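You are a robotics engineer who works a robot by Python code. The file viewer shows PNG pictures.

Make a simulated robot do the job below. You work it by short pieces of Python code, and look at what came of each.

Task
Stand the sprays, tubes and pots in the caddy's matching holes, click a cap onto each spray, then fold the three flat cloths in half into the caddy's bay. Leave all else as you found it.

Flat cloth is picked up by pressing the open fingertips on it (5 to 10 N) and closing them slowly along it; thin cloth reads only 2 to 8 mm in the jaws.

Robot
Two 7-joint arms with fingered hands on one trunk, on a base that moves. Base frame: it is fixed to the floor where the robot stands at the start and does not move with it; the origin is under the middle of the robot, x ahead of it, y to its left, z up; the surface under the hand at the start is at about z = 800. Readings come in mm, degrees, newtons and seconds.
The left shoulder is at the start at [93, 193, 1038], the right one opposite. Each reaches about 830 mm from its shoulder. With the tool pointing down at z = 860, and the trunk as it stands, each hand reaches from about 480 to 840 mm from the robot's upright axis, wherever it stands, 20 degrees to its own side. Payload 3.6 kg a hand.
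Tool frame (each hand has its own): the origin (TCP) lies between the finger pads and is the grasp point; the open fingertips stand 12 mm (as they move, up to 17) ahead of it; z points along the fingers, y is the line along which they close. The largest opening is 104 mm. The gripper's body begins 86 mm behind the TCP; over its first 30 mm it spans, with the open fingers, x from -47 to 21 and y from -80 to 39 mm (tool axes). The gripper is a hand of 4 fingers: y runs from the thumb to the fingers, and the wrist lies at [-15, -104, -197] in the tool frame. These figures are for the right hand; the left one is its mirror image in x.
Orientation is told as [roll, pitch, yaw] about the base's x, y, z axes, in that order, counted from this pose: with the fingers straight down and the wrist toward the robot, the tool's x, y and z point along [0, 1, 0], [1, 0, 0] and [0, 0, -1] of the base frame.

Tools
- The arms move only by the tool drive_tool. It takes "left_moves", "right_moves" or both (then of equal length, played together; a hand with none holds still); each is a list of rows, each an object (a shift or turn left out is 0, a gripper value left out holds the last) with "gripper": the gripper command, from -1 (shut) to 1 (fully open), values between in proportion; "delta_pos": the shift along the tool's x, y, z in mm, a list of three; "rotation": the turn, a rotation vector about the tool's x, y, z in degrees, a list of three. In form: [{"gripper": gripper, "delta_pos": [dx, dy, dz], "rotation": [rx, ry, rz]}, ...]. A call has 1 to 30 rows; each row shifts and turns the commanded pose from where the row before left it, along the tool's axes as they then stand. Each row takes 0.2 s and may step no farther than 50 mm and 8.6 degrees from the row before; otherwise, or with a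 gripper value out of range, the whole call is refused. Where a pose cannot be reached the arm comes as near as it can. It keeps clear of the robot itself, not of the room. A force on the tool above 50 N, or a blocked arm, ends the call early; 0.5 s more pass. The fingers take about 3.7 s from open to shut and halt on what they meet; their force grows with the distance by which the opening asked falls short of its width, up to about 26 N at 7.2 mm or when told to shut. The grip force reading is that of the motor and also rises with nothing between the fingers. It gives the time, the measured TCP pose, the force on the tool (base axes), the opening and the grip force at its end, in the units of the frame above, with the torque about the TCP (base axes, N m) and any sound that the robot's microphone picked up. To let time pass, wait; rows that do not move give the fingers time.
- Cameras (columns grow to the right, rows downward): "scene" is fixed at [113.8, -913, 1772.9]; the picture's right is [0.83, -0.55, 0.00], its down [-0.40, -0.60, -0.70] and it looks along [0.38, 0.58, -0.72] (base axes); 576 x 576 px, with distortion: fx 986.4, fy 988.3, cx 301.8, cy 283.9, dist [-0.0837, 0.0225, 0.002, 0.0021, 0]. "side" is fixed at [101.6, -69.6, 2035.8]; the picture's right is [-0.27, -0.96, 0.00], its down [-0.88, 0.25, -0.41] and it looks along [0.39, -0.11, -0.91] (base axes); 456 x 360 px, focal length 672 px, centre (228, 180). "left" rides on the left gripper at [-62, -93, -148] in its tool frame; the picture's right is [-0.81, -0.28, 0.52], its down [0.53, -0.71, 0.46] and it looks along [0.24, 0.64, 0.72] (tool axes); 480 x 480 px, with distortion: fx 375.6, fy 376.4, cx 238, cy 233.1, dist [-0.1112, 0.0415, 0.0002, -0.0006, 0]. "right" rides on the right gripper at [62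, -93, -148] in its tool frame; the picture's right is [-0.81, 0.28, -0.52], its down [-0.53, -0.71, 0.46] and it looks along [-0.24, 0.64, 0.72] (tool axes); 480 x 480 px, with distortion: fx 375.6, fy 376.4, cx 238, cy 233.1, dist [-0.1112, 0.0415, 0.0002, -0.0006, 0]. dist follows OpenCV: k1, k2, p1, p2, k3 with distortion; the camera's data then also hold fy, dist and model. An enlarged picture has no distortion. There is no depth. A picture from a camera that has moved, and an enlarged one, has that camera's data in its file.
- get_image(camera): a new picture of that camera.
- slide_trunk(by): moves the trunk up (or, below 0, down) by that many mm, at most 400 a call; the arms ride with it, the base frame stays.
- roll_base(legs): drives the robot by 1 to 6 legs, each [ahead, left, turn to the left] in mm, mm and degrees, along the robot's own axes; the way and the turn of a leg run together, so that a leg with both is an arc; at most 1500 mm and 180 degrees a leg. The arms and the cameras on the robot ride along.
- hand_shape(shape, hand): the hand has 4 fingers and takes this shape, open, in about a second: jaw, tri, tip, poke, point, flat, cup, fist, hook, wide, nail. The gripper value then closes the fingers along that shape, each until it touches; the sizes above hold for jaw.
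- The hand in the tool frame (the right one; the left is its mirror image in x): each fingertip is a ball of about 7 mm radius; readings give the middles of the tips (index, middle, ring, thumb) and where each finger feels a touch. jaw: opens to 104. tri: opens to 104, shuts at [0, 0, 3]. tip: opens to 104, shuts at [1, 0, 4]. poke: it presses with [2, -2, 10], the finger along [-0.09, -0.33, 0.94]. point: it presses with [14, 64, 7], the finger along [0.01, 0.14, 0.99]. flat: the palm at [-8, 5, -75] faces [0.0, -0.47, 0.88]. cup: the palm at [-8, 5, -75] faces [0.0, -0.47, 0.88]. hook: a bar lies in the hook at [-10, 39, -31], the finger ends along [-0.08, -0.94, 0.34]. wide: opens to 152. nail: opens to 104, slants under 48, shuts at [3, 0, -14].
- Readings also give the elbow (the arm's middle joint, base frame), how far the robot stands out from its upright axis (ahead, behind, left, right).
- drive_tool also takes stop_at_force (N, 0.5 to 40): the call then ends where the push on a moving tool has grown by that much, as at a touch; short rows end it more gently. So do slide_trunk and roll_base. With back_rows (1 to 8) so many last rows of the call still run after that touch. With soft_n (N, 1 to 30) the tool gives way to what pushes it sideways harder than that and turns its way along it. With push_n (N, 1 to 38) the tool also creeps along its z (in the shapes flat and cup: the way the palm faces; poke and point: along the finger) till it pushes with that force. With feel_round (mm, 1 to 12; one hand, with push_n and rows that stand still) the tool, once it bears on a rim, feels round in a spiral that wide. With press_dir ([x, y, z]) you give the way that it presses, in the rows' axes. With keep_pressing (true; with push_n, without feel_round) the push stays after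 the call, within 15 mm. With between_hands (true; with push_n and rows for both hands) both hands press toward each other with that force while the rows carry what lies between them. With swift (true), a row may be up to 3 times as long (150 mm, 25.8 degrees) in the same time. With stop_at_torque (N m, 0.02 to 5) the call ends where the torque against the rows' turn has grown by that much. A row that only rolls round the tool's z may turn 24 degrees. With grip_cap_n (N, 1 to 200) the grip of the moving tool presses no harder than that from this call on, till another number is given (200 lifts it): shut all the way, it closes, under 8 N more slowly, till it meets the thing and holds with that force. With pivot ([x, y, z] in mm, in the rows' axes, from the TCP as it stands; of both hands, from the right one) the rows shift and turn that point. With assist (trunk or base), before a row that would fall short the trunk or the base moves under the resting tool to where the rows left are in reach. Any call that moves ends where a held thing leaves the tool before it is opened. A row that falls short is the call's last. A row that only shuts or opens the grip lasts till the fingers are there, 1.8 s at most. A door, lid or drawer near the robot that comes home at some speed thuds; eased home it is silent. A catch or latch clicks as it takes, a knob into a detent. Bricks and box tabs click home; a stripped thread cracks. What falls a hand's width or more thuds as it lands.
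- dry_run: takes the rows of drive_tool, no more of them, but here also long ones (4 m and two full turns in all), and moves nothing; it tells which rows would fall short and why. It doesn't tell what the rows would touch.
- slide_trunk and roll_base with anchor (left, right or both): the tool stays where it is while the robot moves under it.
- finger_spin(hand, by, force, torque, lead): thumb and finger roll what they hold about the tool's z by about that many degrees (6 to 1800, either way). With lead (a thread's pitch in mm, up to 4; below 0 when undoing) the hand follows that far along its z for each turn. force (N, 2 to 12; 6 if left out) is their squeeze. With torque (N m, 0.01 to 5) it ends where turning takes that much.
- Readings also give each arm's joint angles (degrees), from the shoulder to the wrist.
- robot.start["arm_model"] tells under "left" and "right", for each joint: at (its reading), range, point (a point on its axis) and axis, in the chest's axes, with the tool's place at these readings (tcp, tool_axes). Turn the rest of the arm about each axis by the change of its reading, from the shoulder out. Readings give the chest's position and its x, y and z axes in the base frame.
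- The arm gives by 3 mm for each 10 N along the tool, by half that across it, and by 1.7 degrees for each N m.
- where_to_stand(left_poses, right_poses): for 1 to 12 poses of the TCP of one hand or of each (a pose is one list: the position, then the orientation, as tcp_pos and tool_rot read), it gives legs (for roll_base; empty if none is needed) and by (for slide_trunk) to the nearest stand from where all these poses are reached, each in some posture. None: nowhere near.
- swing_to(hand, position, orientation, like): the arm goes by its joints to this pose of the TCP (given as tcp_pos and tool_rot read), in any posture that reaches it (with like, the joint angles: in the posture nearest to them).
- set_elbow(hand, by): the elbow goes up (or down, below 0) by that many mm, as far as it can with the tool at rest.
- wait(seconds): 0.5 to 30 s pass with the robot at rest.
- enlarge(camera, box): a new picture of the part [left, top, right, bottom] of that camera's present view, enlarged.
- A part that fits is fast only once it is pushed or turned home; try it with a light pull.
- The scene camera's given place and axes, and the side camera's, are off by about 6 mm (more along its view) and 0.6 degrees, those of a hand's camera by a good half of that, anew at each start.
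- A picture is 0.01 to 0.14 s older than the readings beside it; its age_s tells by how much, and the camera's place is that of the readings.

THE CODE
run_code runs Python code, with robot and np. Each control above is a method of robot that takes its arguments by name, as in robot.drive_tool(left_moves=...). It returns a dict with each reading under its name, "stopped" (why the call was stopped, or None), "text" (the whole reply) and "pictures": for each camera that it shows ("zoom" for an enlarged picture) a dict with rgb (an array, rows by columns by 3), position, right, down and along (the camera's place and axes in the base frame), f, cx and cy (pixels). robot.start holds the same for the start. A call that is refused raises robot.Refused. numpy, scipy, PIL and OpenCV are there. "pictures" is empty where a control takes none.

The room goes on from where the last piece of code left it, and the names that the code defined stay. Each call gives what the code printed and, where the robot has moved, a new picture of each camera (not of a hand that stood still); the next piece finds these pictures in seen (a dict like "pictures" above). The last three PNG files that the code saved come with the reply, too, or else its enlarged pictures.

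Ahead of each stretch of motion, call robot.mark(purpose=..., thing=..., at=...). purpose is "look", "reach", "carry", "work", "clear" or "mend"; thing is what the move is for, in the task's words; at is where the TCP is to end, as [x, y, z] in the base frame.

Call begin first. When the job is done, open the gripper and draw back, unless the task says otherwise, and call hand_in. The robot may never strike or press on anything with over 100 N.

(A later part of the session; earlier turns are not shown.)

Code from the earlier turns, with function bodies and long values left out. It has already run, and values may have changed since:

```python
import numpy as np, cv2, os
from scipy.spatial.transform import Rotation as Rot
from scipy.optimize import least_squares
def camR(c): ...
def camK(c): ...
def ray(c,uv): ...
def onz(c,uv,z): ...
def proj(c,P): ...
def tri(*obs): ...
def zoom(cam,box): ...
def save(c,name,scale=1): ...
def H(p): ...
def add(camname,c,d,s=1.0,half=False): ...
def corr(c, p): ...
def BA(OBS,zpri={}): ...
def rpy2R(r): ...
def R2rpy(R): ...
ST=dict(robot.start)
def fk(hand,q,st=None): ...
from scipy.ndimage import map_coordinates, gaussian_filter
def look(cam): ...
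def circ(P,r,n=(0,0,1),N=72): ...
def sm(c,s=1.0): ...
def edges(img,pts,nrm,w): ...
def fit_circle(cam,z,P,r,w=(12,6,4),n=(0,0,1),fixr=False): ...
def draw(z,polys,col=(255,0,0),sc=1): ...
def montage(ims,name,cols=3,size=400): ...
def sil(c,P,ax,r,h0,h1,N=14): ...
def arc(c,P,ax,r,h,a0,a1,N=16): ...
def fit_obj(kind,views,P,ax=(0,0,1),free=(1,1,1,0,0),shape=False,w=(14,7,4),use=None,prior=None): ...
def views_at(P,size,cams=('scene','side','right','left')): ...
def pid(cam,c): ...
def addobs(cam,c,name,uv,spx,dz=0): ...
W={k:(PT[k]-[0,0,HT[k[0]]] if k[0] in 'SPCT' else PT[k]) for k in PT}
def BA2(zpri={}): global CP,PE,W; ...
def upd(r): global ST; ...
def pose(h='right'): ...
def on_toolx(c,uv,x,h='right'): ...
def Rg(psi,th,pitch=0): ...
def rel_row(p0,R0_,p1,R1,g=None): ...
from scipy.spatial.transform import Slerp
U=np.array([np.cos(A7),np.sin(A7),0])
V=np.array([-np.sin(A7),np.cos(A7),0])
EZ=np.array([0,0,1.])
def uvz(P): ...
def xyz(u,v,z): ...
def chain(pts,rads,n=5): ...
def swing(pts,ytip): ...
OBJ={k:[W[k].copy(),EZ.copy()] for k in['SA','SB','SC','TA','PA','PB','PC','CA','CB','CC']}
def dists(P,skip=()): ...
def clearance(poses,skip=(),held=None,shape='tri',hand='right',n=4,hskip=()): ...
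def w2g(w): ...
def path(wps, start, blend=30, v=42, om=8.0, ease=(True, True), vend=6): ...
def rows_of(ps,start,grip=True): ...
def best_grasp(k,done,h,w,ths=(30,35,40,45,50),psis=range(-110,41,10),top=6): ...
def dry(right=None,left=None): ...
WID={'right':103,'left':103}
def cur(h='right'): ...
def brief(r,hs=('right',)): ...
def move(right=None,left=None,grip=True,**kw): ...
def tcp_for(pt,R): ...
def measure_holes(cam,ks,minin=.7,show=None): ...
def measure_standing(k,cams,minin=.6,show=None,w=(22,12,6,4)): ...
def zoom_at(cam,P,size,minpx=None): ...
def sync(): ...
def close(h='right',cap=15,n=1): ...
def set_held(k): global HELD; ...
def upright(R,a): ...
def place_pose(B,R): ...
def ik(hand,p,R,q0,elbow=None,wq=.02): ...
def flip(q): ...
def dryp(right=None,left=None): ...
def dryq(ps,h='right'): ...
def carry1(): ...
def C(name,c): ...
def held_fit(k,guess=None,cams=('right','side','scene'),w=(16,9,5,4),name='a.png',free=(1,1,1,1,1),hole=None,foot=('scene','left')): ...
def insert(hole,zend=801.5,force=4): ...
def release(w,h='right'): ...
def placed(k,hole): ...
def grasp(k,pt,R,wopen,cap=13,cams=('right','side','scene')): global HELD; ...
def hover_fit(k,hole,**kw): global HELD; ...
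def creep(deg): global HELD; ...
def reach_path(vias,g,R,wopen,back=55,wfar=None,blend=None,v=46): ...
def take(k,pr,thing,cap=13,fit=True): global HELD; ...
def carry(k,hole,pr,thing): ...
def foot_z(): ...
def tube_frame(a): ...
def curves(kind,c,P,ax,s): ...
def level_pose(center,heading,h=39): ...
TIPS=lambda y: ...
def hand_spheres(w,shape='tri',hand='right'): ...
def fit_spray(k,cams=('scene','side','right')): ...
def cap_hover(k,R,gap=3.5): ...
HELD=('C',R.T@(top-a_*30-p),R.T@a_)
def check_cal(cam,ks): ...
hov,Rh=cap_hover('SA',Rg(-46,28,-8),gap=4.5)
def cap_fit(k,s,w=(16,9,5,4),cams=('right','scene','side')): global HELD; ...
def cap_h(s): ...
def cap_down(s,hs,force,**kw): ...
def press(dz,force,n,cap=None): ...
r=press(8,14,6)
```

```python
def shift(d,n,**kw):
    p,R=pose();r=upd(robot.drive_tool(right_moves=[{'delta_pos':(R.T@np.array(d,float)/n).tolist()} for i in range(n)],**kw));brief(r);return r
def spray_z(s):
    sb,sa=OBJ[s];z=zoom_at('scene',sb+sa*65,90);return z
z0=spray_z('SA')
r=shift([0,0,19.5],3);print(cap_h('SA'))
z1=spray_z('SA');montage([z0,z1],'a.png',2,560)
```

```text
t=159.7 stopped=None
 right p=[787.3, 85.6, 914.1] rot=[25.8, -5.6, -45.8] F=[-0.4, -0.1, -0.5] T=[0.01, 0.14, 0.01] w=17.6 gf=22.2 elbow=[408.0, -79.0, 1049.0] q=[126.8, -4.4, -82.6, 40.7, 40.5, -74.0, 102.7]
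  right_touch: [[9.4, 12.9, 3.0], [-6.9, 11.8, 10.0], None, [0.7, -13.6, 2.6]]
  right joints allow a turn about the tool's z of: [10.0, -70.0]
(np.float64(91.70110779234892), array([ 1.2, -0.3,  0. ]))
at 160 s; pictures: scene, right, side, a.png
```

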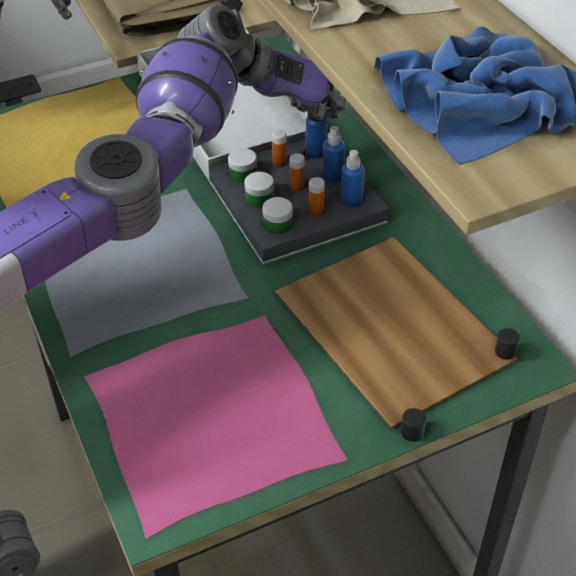

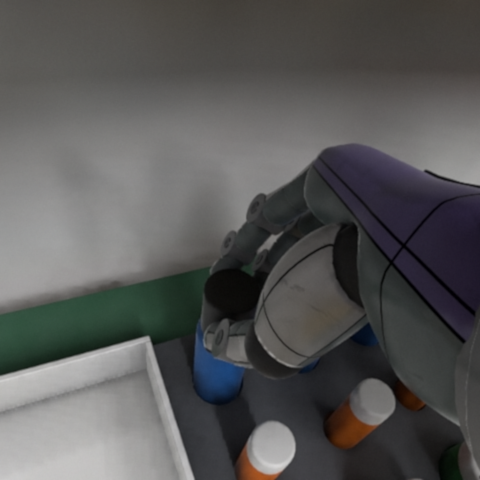

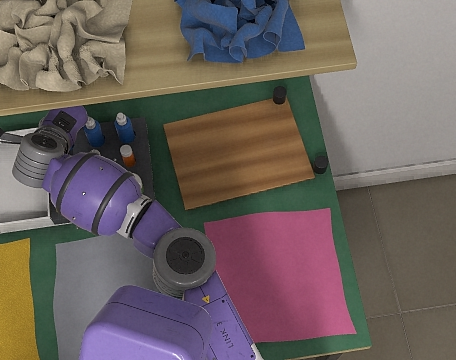

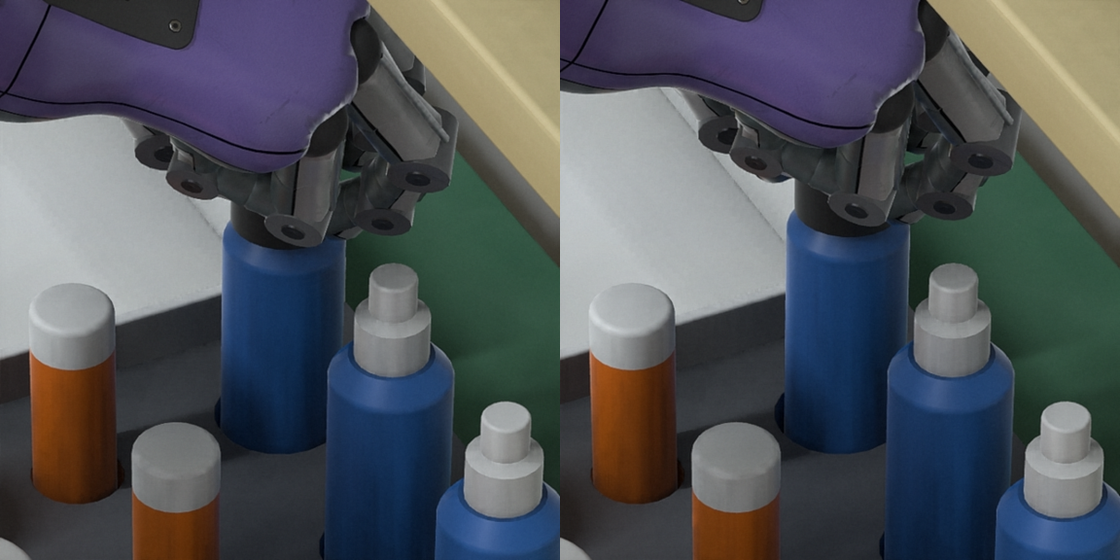

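```python
def capped(k,s):
    sb,sa=OBJ[s];OBJ[k]=[sb+sa*86.3,sa.copy()]
r=shift([-.5,0,-5.5],2,stop_at_force=2.5);capped('CA','SA');p,R=pose()
robot.mark(purpose='clear',thing='cap',at=(p-R[:,2]*30).tolist());release(39)
Rc=Rg(-48,30,-7);g=tcp_for(W['CB']+[0,0,18.5],Rc)
pr=reach_path([(p-R[:,2]*30-U*4,R,40),(xyz(715,140,938),R,44),(xyz(715,-60,930),Rc,50)],g,Rc,44,back=55,wfar=50,blend=[10,25,70,35],v=44)
for q in pr: print(q[0],clearance([q],n=3))
dryp(pr)
```

```text
t=160.4 stopped=None
 right p=[787.2, 85.8, 910.8] rot=[25.9, -5.7, -45.8] F=[-0.7, 0.0, 0.4] T=[0.0, 0.07, 0.02] w=17.6 gf=22.1 elbow=[409.0, -80.0, 1047.0] q=[126.4, -4.3, -82.7, 41.1, 40.1, -74.0, 103.1]
  right_touch: [[10.6, 13.2, 3.1], [-7.2, 12.3, 9.3], None, [0.7, -12.5, 3.9]]
  right joints allow a turn about the tool's z of: [10.0, -70.0]
open 38.4 [0.2, 0.3, 0.3]
[780.9  82.9 920.9] [(4, 'CA', 'index'), (11, 'SA', 'index'), (15, 'SC', 'middle')]
[762.1  72.7 937.7] [(14, 'SC', 'middle'), (16, 'CA', 'index'), (17, 'shelf', 'cam')]
[730.6  46.  937.7] [(21, 'SC', 'index'), (35, 'shelf', 'cam'), (40, 'SB', 'middle')]
[721.2   5.  936.2] [(23, 'SB', 'middle'), (36, 'SC', 'index'), (41, 'TB', 'thumb')]
[715.9 -37.1 934.5] [(24, 'SB', 'index'), (40, 'TC', 'thumb'), (44, 'shelf', 'cam')]
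[710.7 -79.2 932.8] [(42, 'TC', 'thumb'), (47, 'shelf', 'cam'), (54, 'SB', 'index')]
[ 707.6 -121.4  929.9] [(49, 'shelf', 'cam'), (66, 'TC', 'thumb'), (81, 'PA', 'thumb')]
[ 709.1 -163.4  924.4] [(48, 'shelf', 'cam'), (100, 'TC', 'thumb'), (107, 'caddy', 'thumb')]
[ 715.2 -204.6  916.5] [(48, 'shelf', 'cam'), (100, 'board', 'thumb'), (102, 'table', 'thumb')]
[ 724.5 -244.9  906.9] [(51, 'shelf', 'cam'), (90, 'board', 'thumb'), (93, 'table', 'thumb')]
[ 733.9 -285.1  897.3] [(53, 'shelf', 'wrist'), (67, 'CB', 'middle'), (80, 'board', 'thumb')]
[ 743.3 -325.4  887.7] [(42, 'CB', 'middle'), (53, 'shelf', 'wrist'), (71, 'board', 'thumb')]
[ 753.2 -362.3  876.4] [(31, 'CB', 'middle'), (56, 'shelf', 'wrist'), (60, 'board', 'thumb')]
[ 767.  -373.3  853.2] [(17, 'CB', 'middle'), (37, 'board', 'thumb'), (39, 'table', 'thumb')]
[ 776.1 -368.9  835.7] [(7, 'CB', 'index'), (19, 'board', 'thumb'), (22, 'table', 'thumb')]
[ 780.5 -366.4  827.2] [(7, 'CB', 'thumb'), (11, 'board', 'thumb'), (14, 'table', 'thumb')]
every row is in reach
at 162 s; pictures: scene, right, side
```

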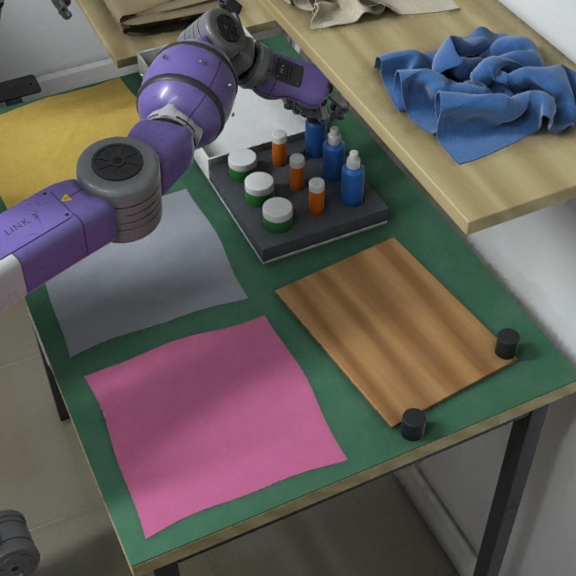

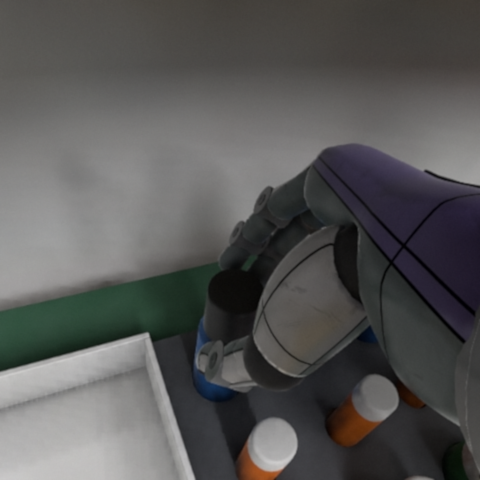

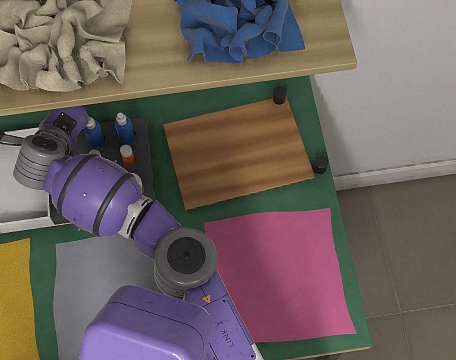

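```python
def soften():
    global HELD
    p,R=pose();a_=R@HELD[2];a_=(a_+EZ)/np.linalg.norm(a_+EZ);top=R@(HELD[1]+HELD[2]*30)+p;HELD=('C',R.T@(top-a_*30-p),R.T@a_)
st=(p-R[:,2]*8,R,39)
pr=[st]+path([(p-R[:,2]*30-U*4,R,40),(xyz(715,140,938),R,44),(xyz(715,-60,930),Rc,50),(g-Rc[:,2]*55,Rc,50),(g,Rc,44)],st,blend=[10,25,70,35],v=44,vend=5)
if take('CB',pr,'cap',cap=16):
    soften();hov,Rh=cap_hover('SC',Rg(-48,28,-6),gap=4.5);p,R=pose();print(hov,R2rpy(Rh))
    pr=path([(p+[-14,10,60],R),(xyz(724,-10,hov[2]+1),Rh),(hov-U*32-V*16+[0,0,1.5],Rh),(hov,Rh)],cur(),blend=[35,70,22],v=44)
    cl=clearance(pr[1:],skip=('CB',),held=HELD,n=6);print(cl)
    if cl[0][0]>=4 and cl[1][0]>=9 and dryp(pr):
        robot.mark(purpose='carry',thing='cap',at=(hov-[0,0,27]).tolist())
        r=move(pr,grip=False);f=cap_fit('CB','SC',cams=('right','scene'))
```

```text
every row is in reach
t=165.9 stopped=None
 right p=[781.2, -365.9, 826.2] rot=[30.2, -6.9, -47.8] F=[0.1, -0.1, 0.2] T=[0.02, 0.04, 0.0] w=44.8 gf=0.0 elbow=[327.0, -344.0, 998.0] q=[114.0, 47.7, -80.1, 52.8, 55.3, -39.3, 75.1]
  right joints allow a turn about the tool's z of: [40.0, -20.0]
aim [ 780.5 -366.4  827.2]
t=167.8 stopped=None
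 right p=[781.1, -366.4, 826.1] rot=[30.2, -6.9, -47.9] F=[0.2, -0.3, 0.5] T=[0.03, 0.06, 0.01] w=20.4 gf=11.0 elbow=[327.0, -344.0, 998.0] q=[114.0, 47.7, -80.1, 52.7, 55.3, -39.3, 75.1]
  left_mean force: [0.07, -0.1, 0.24]
  right_mean force: [0.28, -0.16, 0.4]
  right_touch: [[8.6, 12.0, 3.0], [-5.9, 12.3, 4.5], None, [1.4, -13.8, 4.4]]
  right joints allow a turn about the tool's z of: [40.0, -20.0]
[[8.9, 15.8, 3.5], [-7.4, 15.7, 3.4], [-25.3, -7.0, -59.9], [0.1, -19.0, 3.0]]
fit [ 782.9 -366.5  804.6] tilt [0.6 1.1] inl [0.53, 0.47, 0.07] shift [ 1.2 -0.7 -1.4]
[776.7  24.9 942.3] [ 30.8  -6.7 -48.3]
[(5, 'held-SC', ''), (12, 'shelf', 'cam'), (15, 'SC', 'middle'), (16, 'held-SB', ''), (20, 'SB', 'middle'), (35, 'CA', 'thumb')]
every row is in reach
t=171.1 stopped=None
 right p=[777.2, 25.1, 941.4] rot=[30.6, -6.5, -48.2] F=[-0.1, -0.1, 0.0] T=[0.0, 0.0, 0.0] w=18.2 gf=11.5 elbow=[411.0, -164.0, 1053.0] q=[126.9, 11.2, -82.0, 62.7, 38.7, -78.4, 110.2]
  right_touch: [[8.2, 12.0, 3.1], [-7.3, 11.5, 4.4], None, [0.6, -13.4, 4.3]]
  right joints allow a turn about the tool's z of: [30.0, -70.0]
cap [778.7  26.9 922. ] tilt [-4.   0.6] [0.58, 0.32] shift [-0.4  1.4  2.1] off axis [-0.   1.6  0. ] h 115.67359112356849
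at 171 s; pictures: scene, right, side, a.png
```

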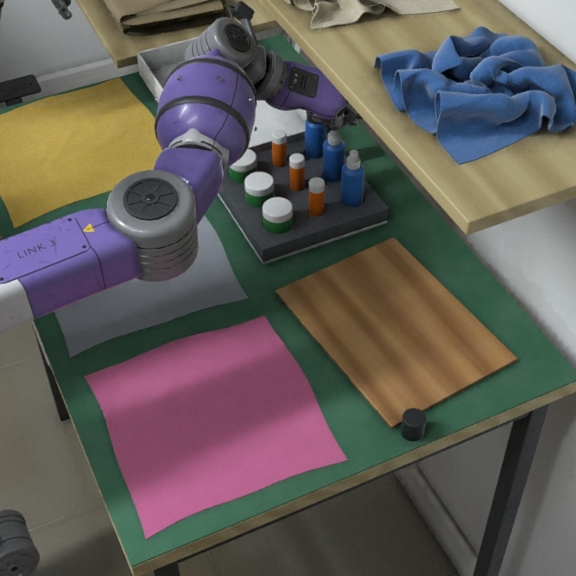

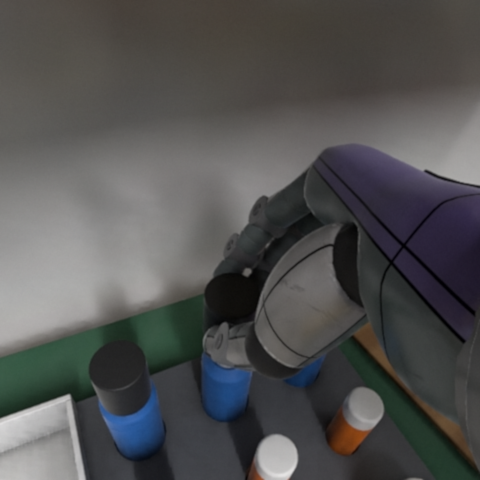

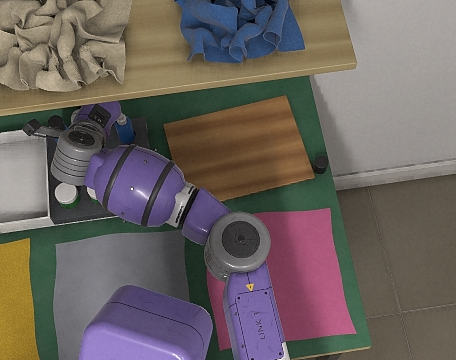

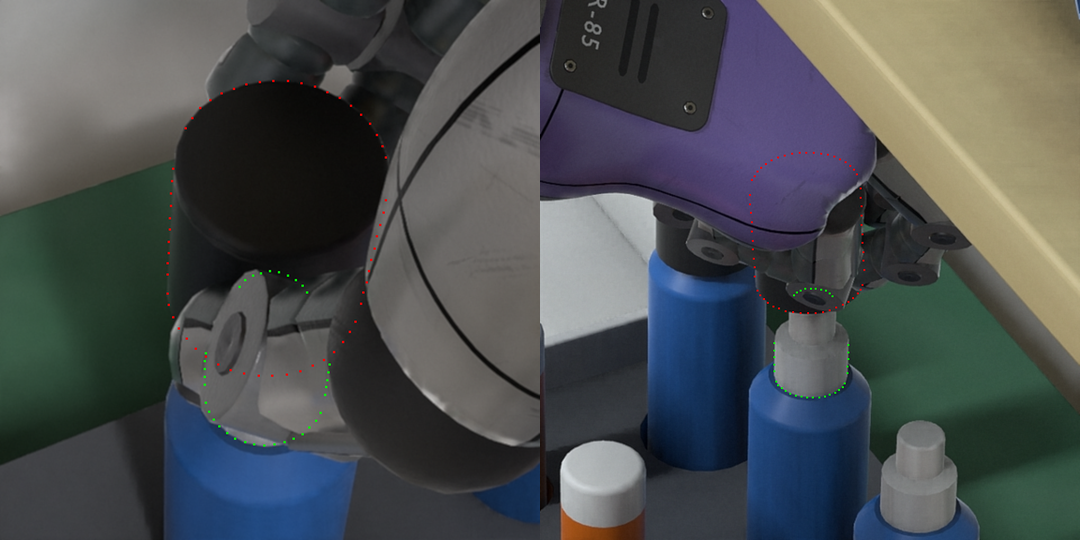

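```python
def damp(fr):
    global HELD
    p,R=pose();a_=R@HELD[2];a_=a_*fr+EZ*(1-fr);a_/=np.linalg.norm(a_);mid=R@(HELD[1]+HELD[2]*20)+p;HELD=('C',R.T@(mid-a_*20-p),R.T@a_)
def click(k,s):
    robot.mark(purpose='work',thing='cap',at=(pose()[0]-[0,0,29]).tolist())
    r=cap_down(s,[111,106,101,97,93,89,86,84],5)
    if cap_h(s)[0]>89.6: print('stopped high');return False
    r=press(17,24,8,cap=22)
    if 'heard' not in r: print('no snap');return False
    F=r['right_ft_force'][2];z0=spray_z(s);h0=cap_h(s)[0]
    r=shift([0,0,max(F,0)*.66+6],3);print('rise',cap_h(s)[0]-h0)
    montage([z0,spray_z(s)],'a.png',2,560);return True
damp(.75);ok=click('CB','SC')
```

```text
[(8, 'SB', 'ring'), (13, 'shelf', 'wrist'), (34, 'SA', 'thumb')]
t=173.2 stopped=None
 right p=[778.5, 23.6, 912.7] rot=[29.0, -4.7, -48.1] F=[-0.3, 0.0, 4.6] T=[-0.01, 0.05, -0.03] w=19.6 gf=16.5 elbow=[411.0, -161.0, 1039.0] q=[124.4, 10.5, -81.7, 60.4, 38.8, -77.1, 109.2]
  right_touch: [[8.3, 12.1, 2.7], [-5.8, 11.4, 6.5], None, [1.1, -13.9, 3.7]]
  right joints allow a turn about the tool's z of: [30.0, -70.0]
cap h (np.float64(86.92994433182332), array([0.2, 0.3, 0. ]))
t=175.2 stopped=None
 right p=[778.1, 23.4, 908.5] rot=[30.0, -5.1, -48.1] F=[-1.4, 0.0, 24.2] T=[0.01, 0.01, 0.03] w=19.3 gf=22.0 elbow=[411.0, -163.0, 1034.0] q=[123.4, 10.9, -81.5, 61.2, 37.3, -76.3, 110.2]
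  right_touch: [[8.4, 13.5, 2.7], [-6.4, 13.2, 8.9], None, [3.2, -13.6, 3.0]]
  right joints allow a turn about the tool's z of: [30.0, -70.0]
  heard: snap
t=176.3 stopped=None
 right p=[779.2, 23.8, 914.1] rot=[28.9, -4.5, -48.1] F=[0.1, 0.2, -0.6] T=[-0.03, 0.06, -0.04] w=18.8 gf=21.3 elbow=[412.0, -160.0, 1042.0] q=[125.4, 10.3, -82.5, 59.9, 40.0, -77.0, 109.2]
  right_touch: [[9.1, 13.0, 2.7], [-6.7, 12.1, 7.8], None, [1.9, -12.5, 3.8]]
  right joints allow a turn about the tool's z of: [30.0, -70.0]
rise 5.580259710605901
at 176 s; pictures: scene, right, side, a.png
```

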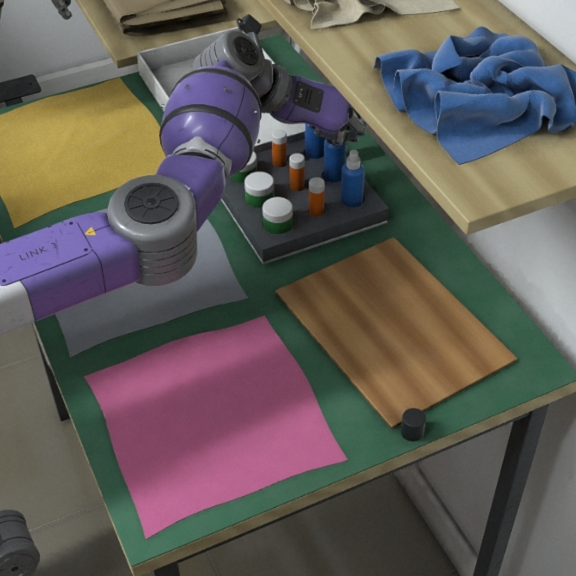

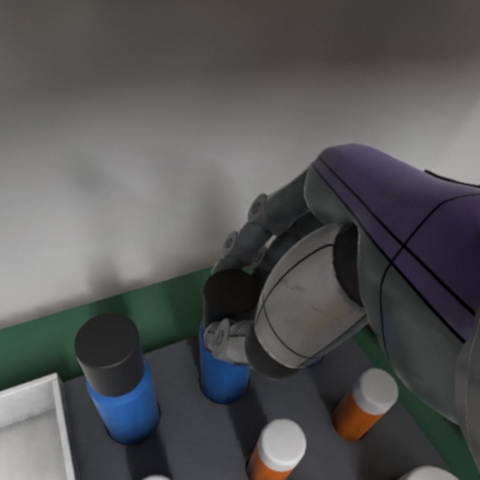

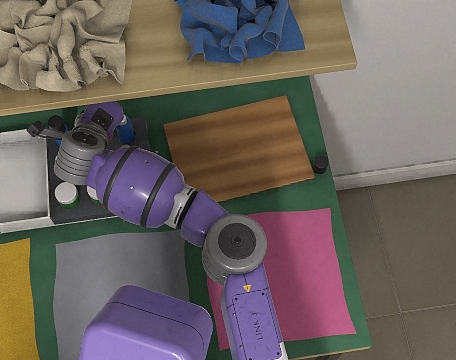

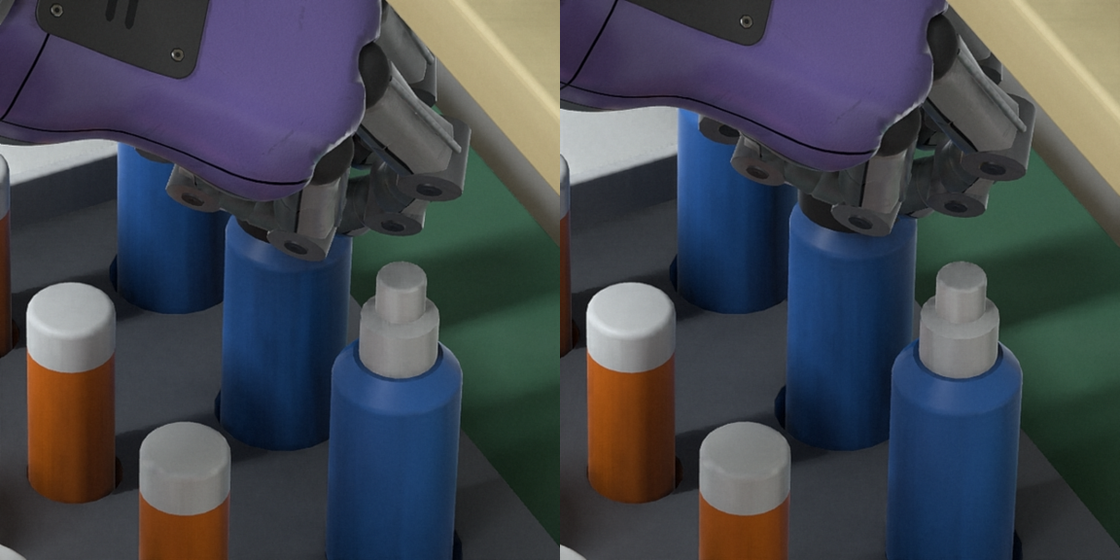

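```python
r=shift([-.5,0,-5.8],2,stop_at_force=2.5);capped('CB','SC');p,R=pose()
robot.mark(purpose='clear',thing='cap',at=(p-R[:,2]*30).tolist());release(39)
Rc=Rg(-60,30,-7);g=tcp_for(W['CC']+[0,0,19],Rc)
st=(p-R[:,2]*8,R,39)
pr=[st]+path([(p-R[:,2]*31-U*4,R,40),(xyz(712,75,936),R,44),(g-Rc[:,2]*60,Rc,50),(g,Rc,44)],st,blend=[10,30,38],v=44,vend=5)
print(clearance(pr[1:],n=6))
if take('CC',pr,'cap',cap=16):
    soften();hov,Rh=cap_hover('SB',Rg(-48,28,-6),gap=4.5);p,R=pose();print(hov,R2rpy(Rh))
    pr=path([(p+[4,10,55],R),(hov-U*40-V*50+[0,0,2],Rh),(hov,Rh)],cur(),blend=[35,40],v=44)
    cl=clearance(pr[1:],skip=('CC',),held=HELD,n=6);print(cl)
    if cl[0][0]>=4 and cl[1][0]>=9 and dryp(pr):
        robot.mark(purpose='carry',thing='cap',at=(hov-[0,0,27]).tolist())
        r=move(pr,grip=False);f=cap_fit('CC','SB',cams=('right','scene'))
```

```text
t=177.7 stopped=stopped in row 2 (right hand): the force on the tool changed by as much as was asked; the commanded pose now lies on the row's line, as far along as the tool got
 right p=[778.9, 23.2, 910.7] rot=[28.8, -4.5, -48.1] F=[-0.7, -0.4, -0.1] T=[0.04, 0.0, 0.04] w=18.2 gf=22.2 elbow=[412.0, -161.0, 1040.0] q=[125.0, 10.5, -82.5, 60.2, 39.6, -76.9, 109.4]
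  right_touch: [[8.9, 12.6, 3.6], [-6.2, 13.3, 8.2], None, [2.5, -13.8, 3.1]]
  right joints allow a turn about the tool's z of: [30.0, -70.0]
  stopped in row 2 (right hand): the force on the tool changed by as much as was asked; the commanded pose now lies on the row's line, as far along as the tool got
open 38.6 [-0.1, -0.1, 0.0]
[(6, 'board', 'thumb'), (7, 'CB', 'index'), (7, 'CC', 'index'), (8, 'table', 'thumb'), (10, 'SB', 'middle'), (15, 'SC', 'thumb')]
every row is in reach
t=182.9 stopped=None
 right p=[604.3, -397.6, 822.4] rot=[29.8, -6.5, -60.1] F=[0.0, 0.1, 0.0] T=[-0.03, 0.0, -0.02] w=44.0 gf=0.1 elbow=[175.0, -436.0, 1019.0] q=[106.8, 80.8, -80.9, 104.5, 35.2, -56.4, 111.9]
  right joints allow a turn about the tool's z of: [120.0, -50.0]
aim [ 605.4 -398.5  822.1]
t=184.6 stopped=None
 right p=[604.1, -397.3, 822.6] rot=[29.8, -6.6, -60.1] F=[-0.1, 0.3, 0.1] T=[-0.04, 0.01, -0.04] w=17.1 gf=11.2 elbow=[175.0, -436.0, 1019.0] q=[106.8, 80.8, -80.9, 104.6, 35.2, -56.4, 111.9]
  left_mean force: [0.1, -0.14, 0.16]
  right_mean force: [-0.02, 0.06, 0.22]
  right_touch: [[7.6, 9.7, 4.0], [-6.5, 10.6, 7.7], None, [1.1, -15.2, 3.3]]
  right joints allow a turn about the tool's z of: [120.0, -50.0]
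[[9.8, 14.1, 4.5], [-9.0, 15.0, 3.7], [-24.5, -6.4, -60.1], [0.8, -18.9, 2.9]]
fit [ 610.1 -398.5  799. ] tilt [-10.4   4.6] inl [0.55, 0.35, 0.1] shift [ 3.4 -0.4 -1.5]
[769.3 -36.7 945.2] [ 26.4  -2.  -47.9]
[(-3, 'shelf', 'wrist'), (5, 'held-SB', ''), (16, 'SB', 'middle'), (34, 'held-CB', ''), (36, 'CB', 'thumb'), (36, 'held-board', '')]
at 185 s; pictures: scene, right, side, a.png
```

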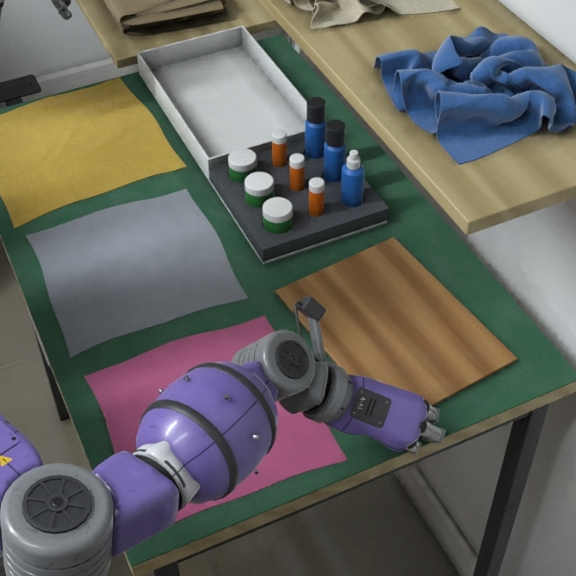

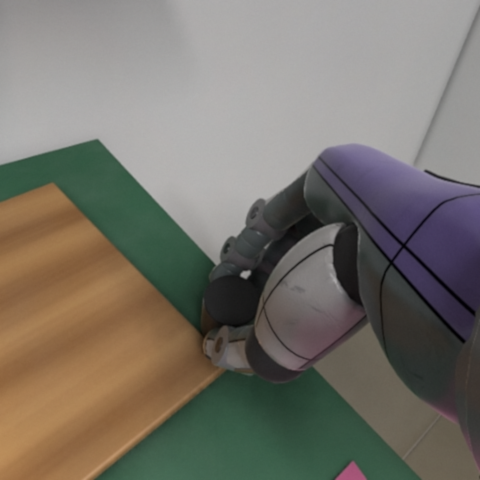

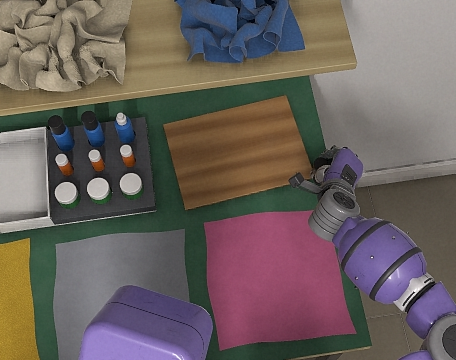

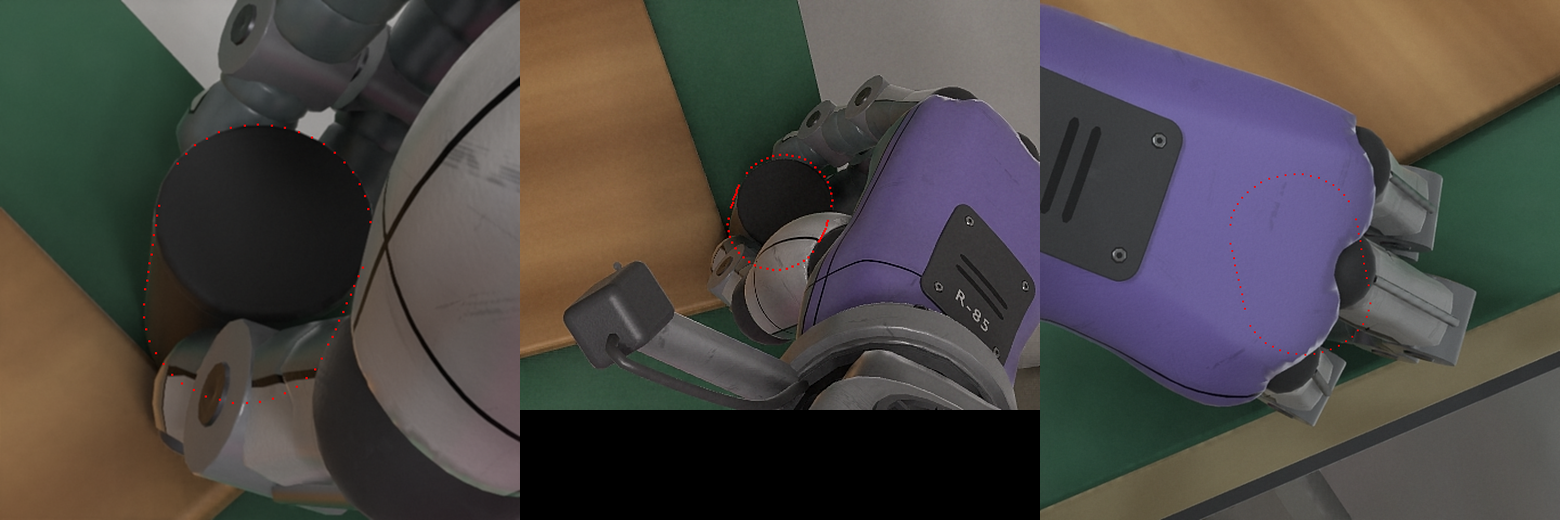

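```python
def cap_top_fit(guess_top,guess_ax,cams=('right',),name='a.png'):
    vs=views_at(guess_top,50,cams);ims=[];x=np.zeros(5);t0=np.array(guess_top,float);a0=np.array(guess_ax,float)
    def un(x): a=a0+np.radians([x[3],x[4],0]);return t0+x[:3],a/np.linalg.norm(a)
    def model(x):
        t,a=un(x);o=[]
        for n,z in vs:
            c=C(n,z);o.append([proj(c,arc(c,t,a,13.75,-.3,110,250,24)),proj(c,arc(c,t,a,13.6,-.4,-80,80,30))]+[proj(c,q) for q in sil(c,t,a,14,-27,-3,10)])
        return o
    for ww in(26,14,8,5):
        E=[];N=[];OK=[]
        for (n,z),cv in zip(vs,model(x)):
            img=gaussian_filter(np.log(z['rgb'].astype(np.float32).mean(2,keepdims=True)+6),(2,2,0))
            for p_ in cv:
                tg=np.gradient(p_,axis=0);nr=np.c_[tg[:,1],-tg[:,0]];nr/=np.linalg.norm(nr,axis=1)[:,None];e,g=edges(img,p_,nr,ww);E.append(e);N.append(nr);OK.append(g>.02)
        E=np.vstack(E);N=np.vstack(N);OK=np.concatenate(OK)
        x=least_squares(lambda x:np.r_[((np.vstack([q for cv in model(x) for q in cv])-E)*N).sum(1)[OK],x[:3]*.5,x[3:]*.05],x,loss='cauchy',f_scale=max(1.2,ww/6)).x
    t,a=un(x);print('top',t,'tilt',np.degrees(a[:2]))
    for (n,z),cv in zip(vs,model(x)): ims.append(draw((255*(z['rgb']/255.)**.45).astype(np.uint8),cv))
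    montage(ims,name,len(ims),640);return t,a
p,R=pose();t,a=cap_top_fit(R@(HELD[1]+30*HELD[2])+p,R@HELD[2],('right','side'))
print('in tool',R.T@a,R.T@(t-p))
```

```text
top [ 603.2 -393.6  831.2] tilt [-9.5  8.4]
in tool [ 0.4 -0.1 -0.9] [ 5.4 -2.7 -7.2]
at 185 s; pictures: a.png
```

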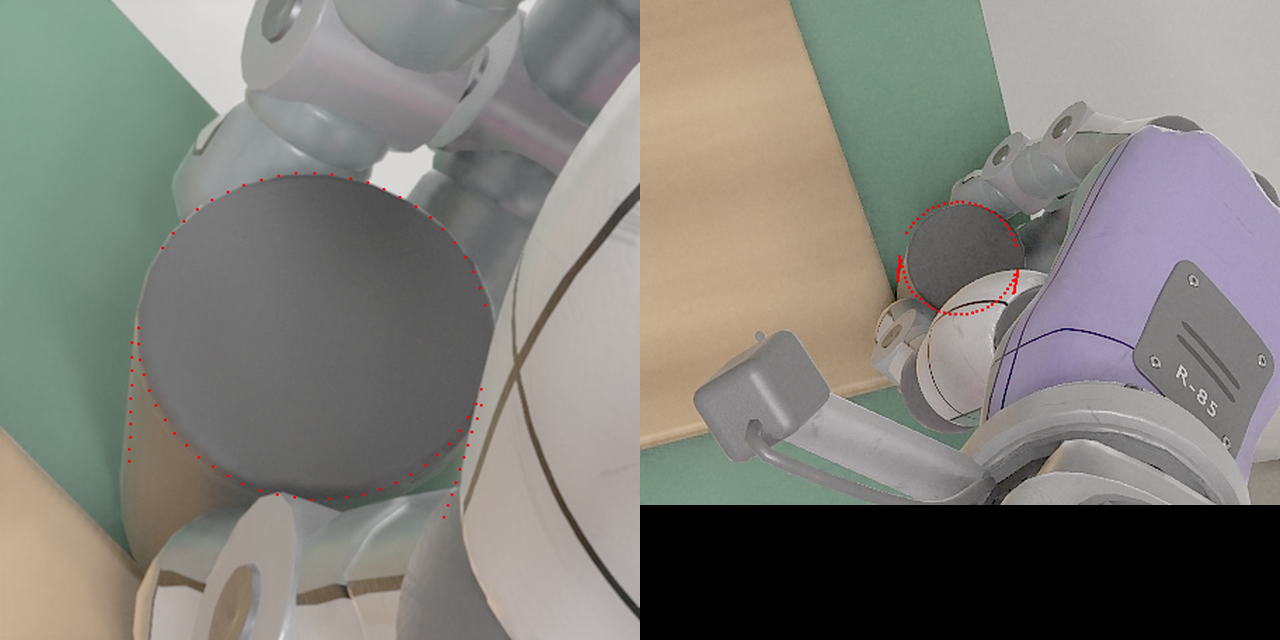

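```python
robot.mark(purpose='mend',thing='cap',at=pose()[0].tolist());release(40)
p,R=pose();t,a=cap_top_fit(W['CC']+[0,0,30],EZ,('right','side'))
v=views_at(W['CC']+[0,0,15],60,('right',));f=fit_obj('C',v,W['CC'],free=(1,1,0,0,0),w=(30,16,8,4));print(f['P'],f['inl'],R.T@(f['P']+[0,0,19]-p))
montage(f['ims'],'b.png',1,500);print(ST['right_fingertips'])
```

```text
open 39.8 [-0.2, 0.2, 0.0]
top [ 608.1 -397.2  828.9] tilt [-1.3  1.3]
[ 607.8 -396.3  800.5] [0.7] [1.5 0.6 4.6]
[[9.2, 26.8, 3.7], [-8.1, 27.3, 4.1], [-24.8, -6.9, -56.4], [-0.3, -27.9, 2.5]]
at 186 s; pictures: scene, right, side, a.png, b.png
```

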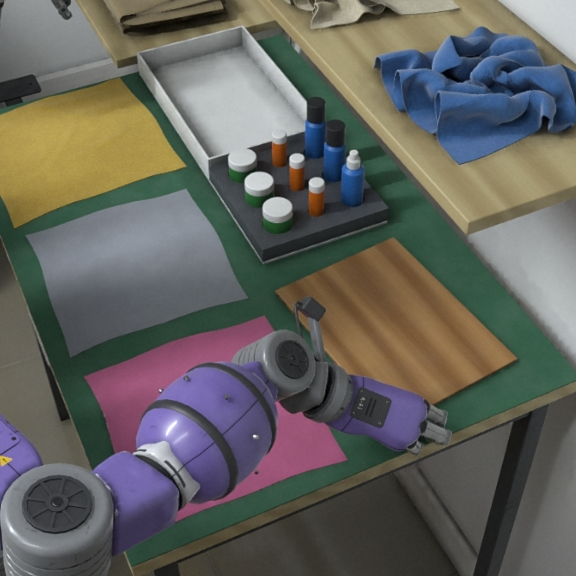

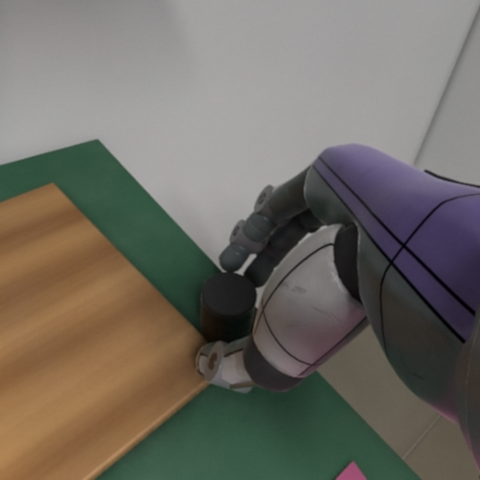

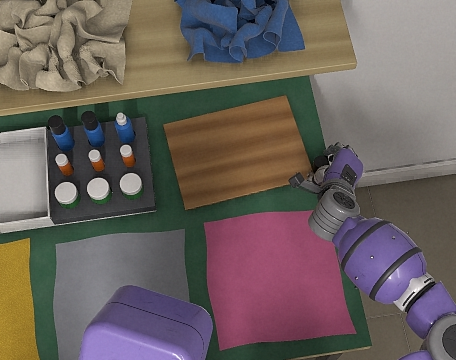

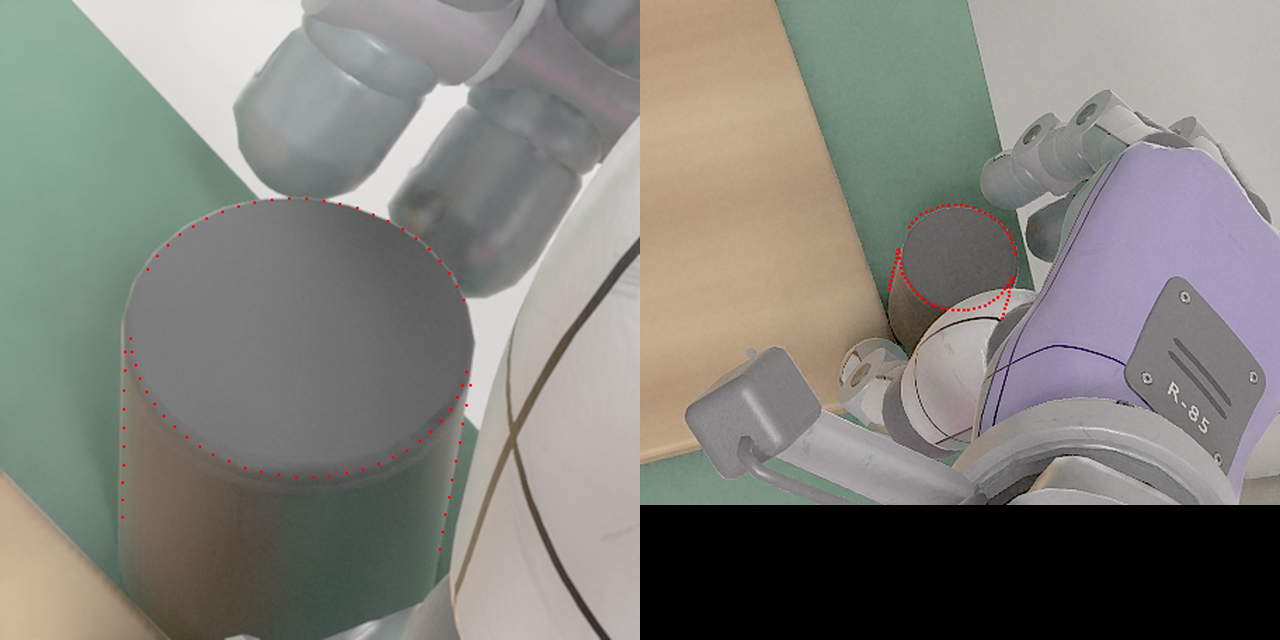

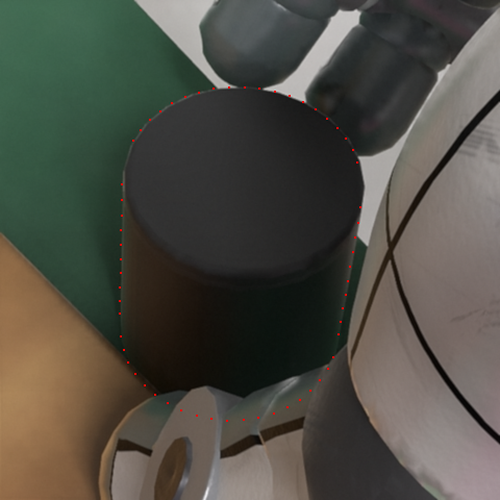

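```python
OBJ['CC']=[np.array([607.9,-396.6,800.5]),EZ.copy()]
Rc=Rg(-60,35,-4.5);g=tcp_for(OBJ['CC'][0]+[0,0,18.3],Rc)+Rc[:,1]*.8
r=move([(pose()[0]/2+g/2,Rg(-60,32.5,-5.5),40),(g,Rc,36)]);print(g)
r=close(cap=14);set_held('CC')
p,R=pose();t,a=cap_top_fit(OBJ['CC'][0]+[0,0,30],[-.05,.03,1],('right','side'))
```

```text
t=186.9 stopped=None
 right p=[606.8, -397.8, 822.0] rot=[34.8, -4.7, -59.7] F=[0.0, -0.2, 0.2] T=[0.02, 0.02, 0.02] w=36.4 gf=0.0 elbow=[167.0, -438.0, 1020.0] q=[105.2, 82.4, -80.8, 103.8, 35.3, -49.8, 115.1]
  right joints allow a turn about the tool's z of: [130.0, -150.0]
[ 606.8 -397.9  821.4]
t=188.4 stopped=None
 right p=[606.6, -398.0, 822.2] rot=[34.7, -4.7, -59.8] F=[-0.4, -0.5, 0.7] T=[0.02, 0.02, 0.03] w=21.0 gf=13.7 elbow=[167.0, -438.0, 1020.0] q=[105.2, 82.4, -80.8, 103.9, 35.3, -49.8, 115.0]
  left_mean force: [0.11, -0.13, 0.13]
  right_mean force: [-0.07, -0.29, 0.42]
  right_touch: [[8.4, 12.0, 0.9], [-6.1, 11.8, 6.9], None, [2.1, -13.7, 4.0]]
  right joints allow a turn about the tool's z of: [130.0, -150.0]
[[7.9, 16.0, 3.3], [-8.0, 15.2, 4.0], [-24.8, -6.8, -59.6], [1.9, -19.0, 2.9]]
top [ 607.4 -395.8  831.1] tilt [-3.5 -1.3]
at 188 s; pictures: scene, right, side, a.png
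```

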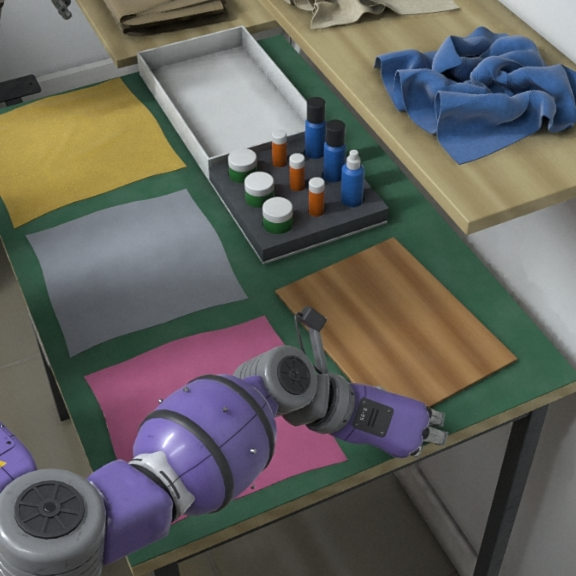

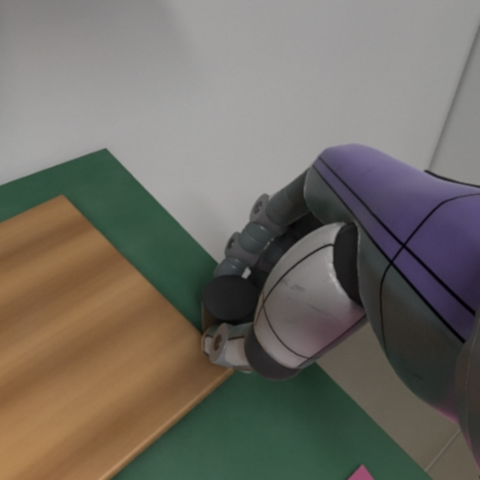

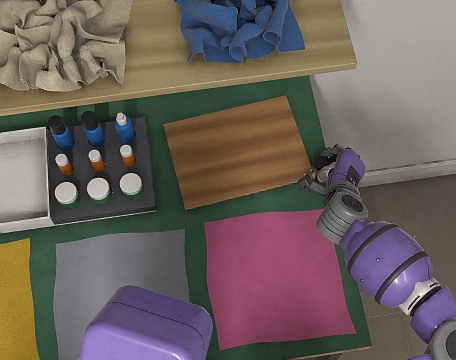

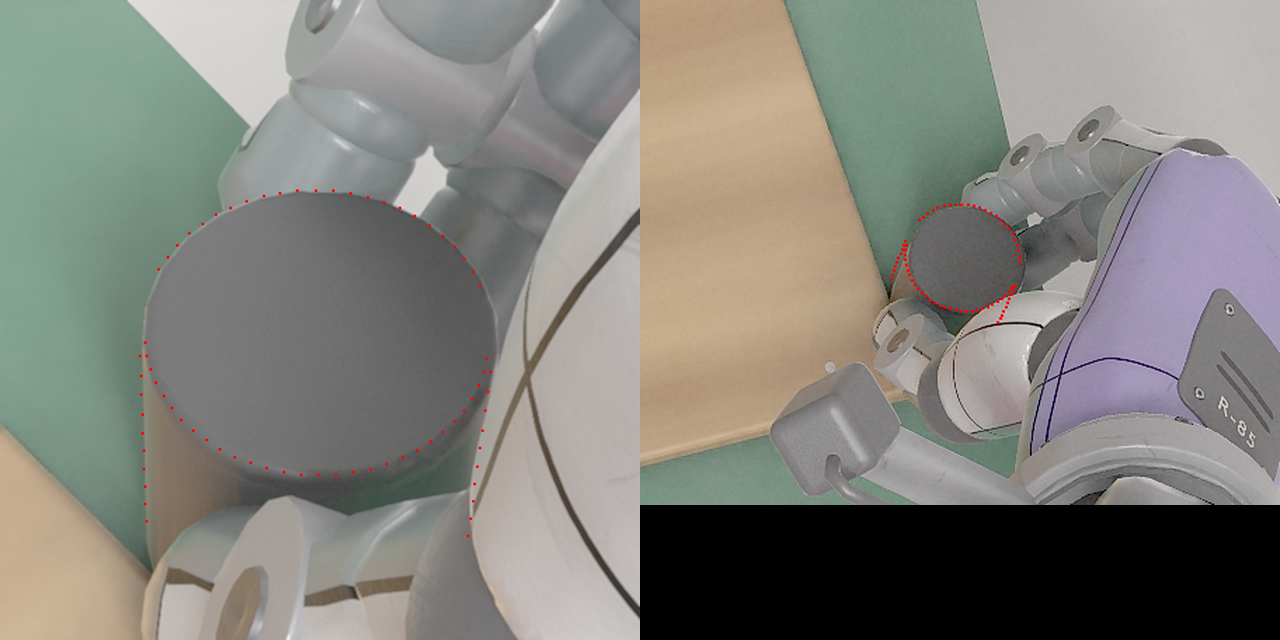

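```python
a=np.array([-.04,-.04,1]);a/=np.linalg.norm(a);HELD=('C',R.T@(t-a*30-p),R.T@a)
hov,Rh=cap_hover('SB',Rg(-50,33,-6),gap=3.5)
Rh=Rg(-50,33,-6);hov=OBJ['SB'][0]+[0,0,113.5]-Rh@HELD[1];print(hov,np.degrees((Rh@HELD[2])[:2]))
pr=path([(p+[6,12,50],R),(hov-U*42-V*50+[0,0,2],Rh),(hov,Rh)],cur(),blend=[35,40],v=44)
cl=clearance(pr[1:],skip=('CC',),held=HELD,n=6);print(cl)
if cl[0][0]>=2 and cl[1][0]>=9 and dryp(pr):
    robot.mark(purpose='carry',thing='cap',at=(hov-[0,0,27]).tolist())
    r=move(pr,grip=False);f=cap_fit('CC','SB',cams=('right','scene'))
    p,R=pose();t,a=cap_top_fit(f['P']+30*f['ax'],f['ax'],('right',),name='b.png')
```

```text
[769.  -38.4 941.1] [-1.4 -0.6]
[(4, 'held-SB', ''), (13, 'shelf', 'cam'), (14, 'SB', 'thumb'), (33, 'held-CB', ''), (34, 'CB', 'thumb'), (37, 'held-board', '')]
every row is in reach
t=191.5 stopped=None
 right p=[769.7, -39.3, 942.2] rot=[33.4, -6.0, -50.1] F=[0.6, 0.1, -0.3] T=[-0.01, 0.02, -0.03] w=19.9 gf=13.6 elbow=[398.0, -228.0, 1043.0] q=[125.2, 22.9, -80.3, 74.2, 37.7, -78.2, 112.3]
  right_touch: [[8.5, 12.5, 0.7], [-6.0, 12.8, 7.2], None, [0.8, -14.1, 4.2]]
  right joints allow a turn about the tool's z of: [50.0, -70.0]
cap [771.8 -36.8 920.6] tilt [-3.7 -1.1] [0.58, 0.18] shift [ 0.8 -0.5 -0.4] off axis [ 1.6 -1.3  0. ] h 114.20972169974834
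top [769.3 -37.1 950.6] tilt [-6.3  0.4]
at 191 s; pictures: scene, right, side, a.png, b.png
```

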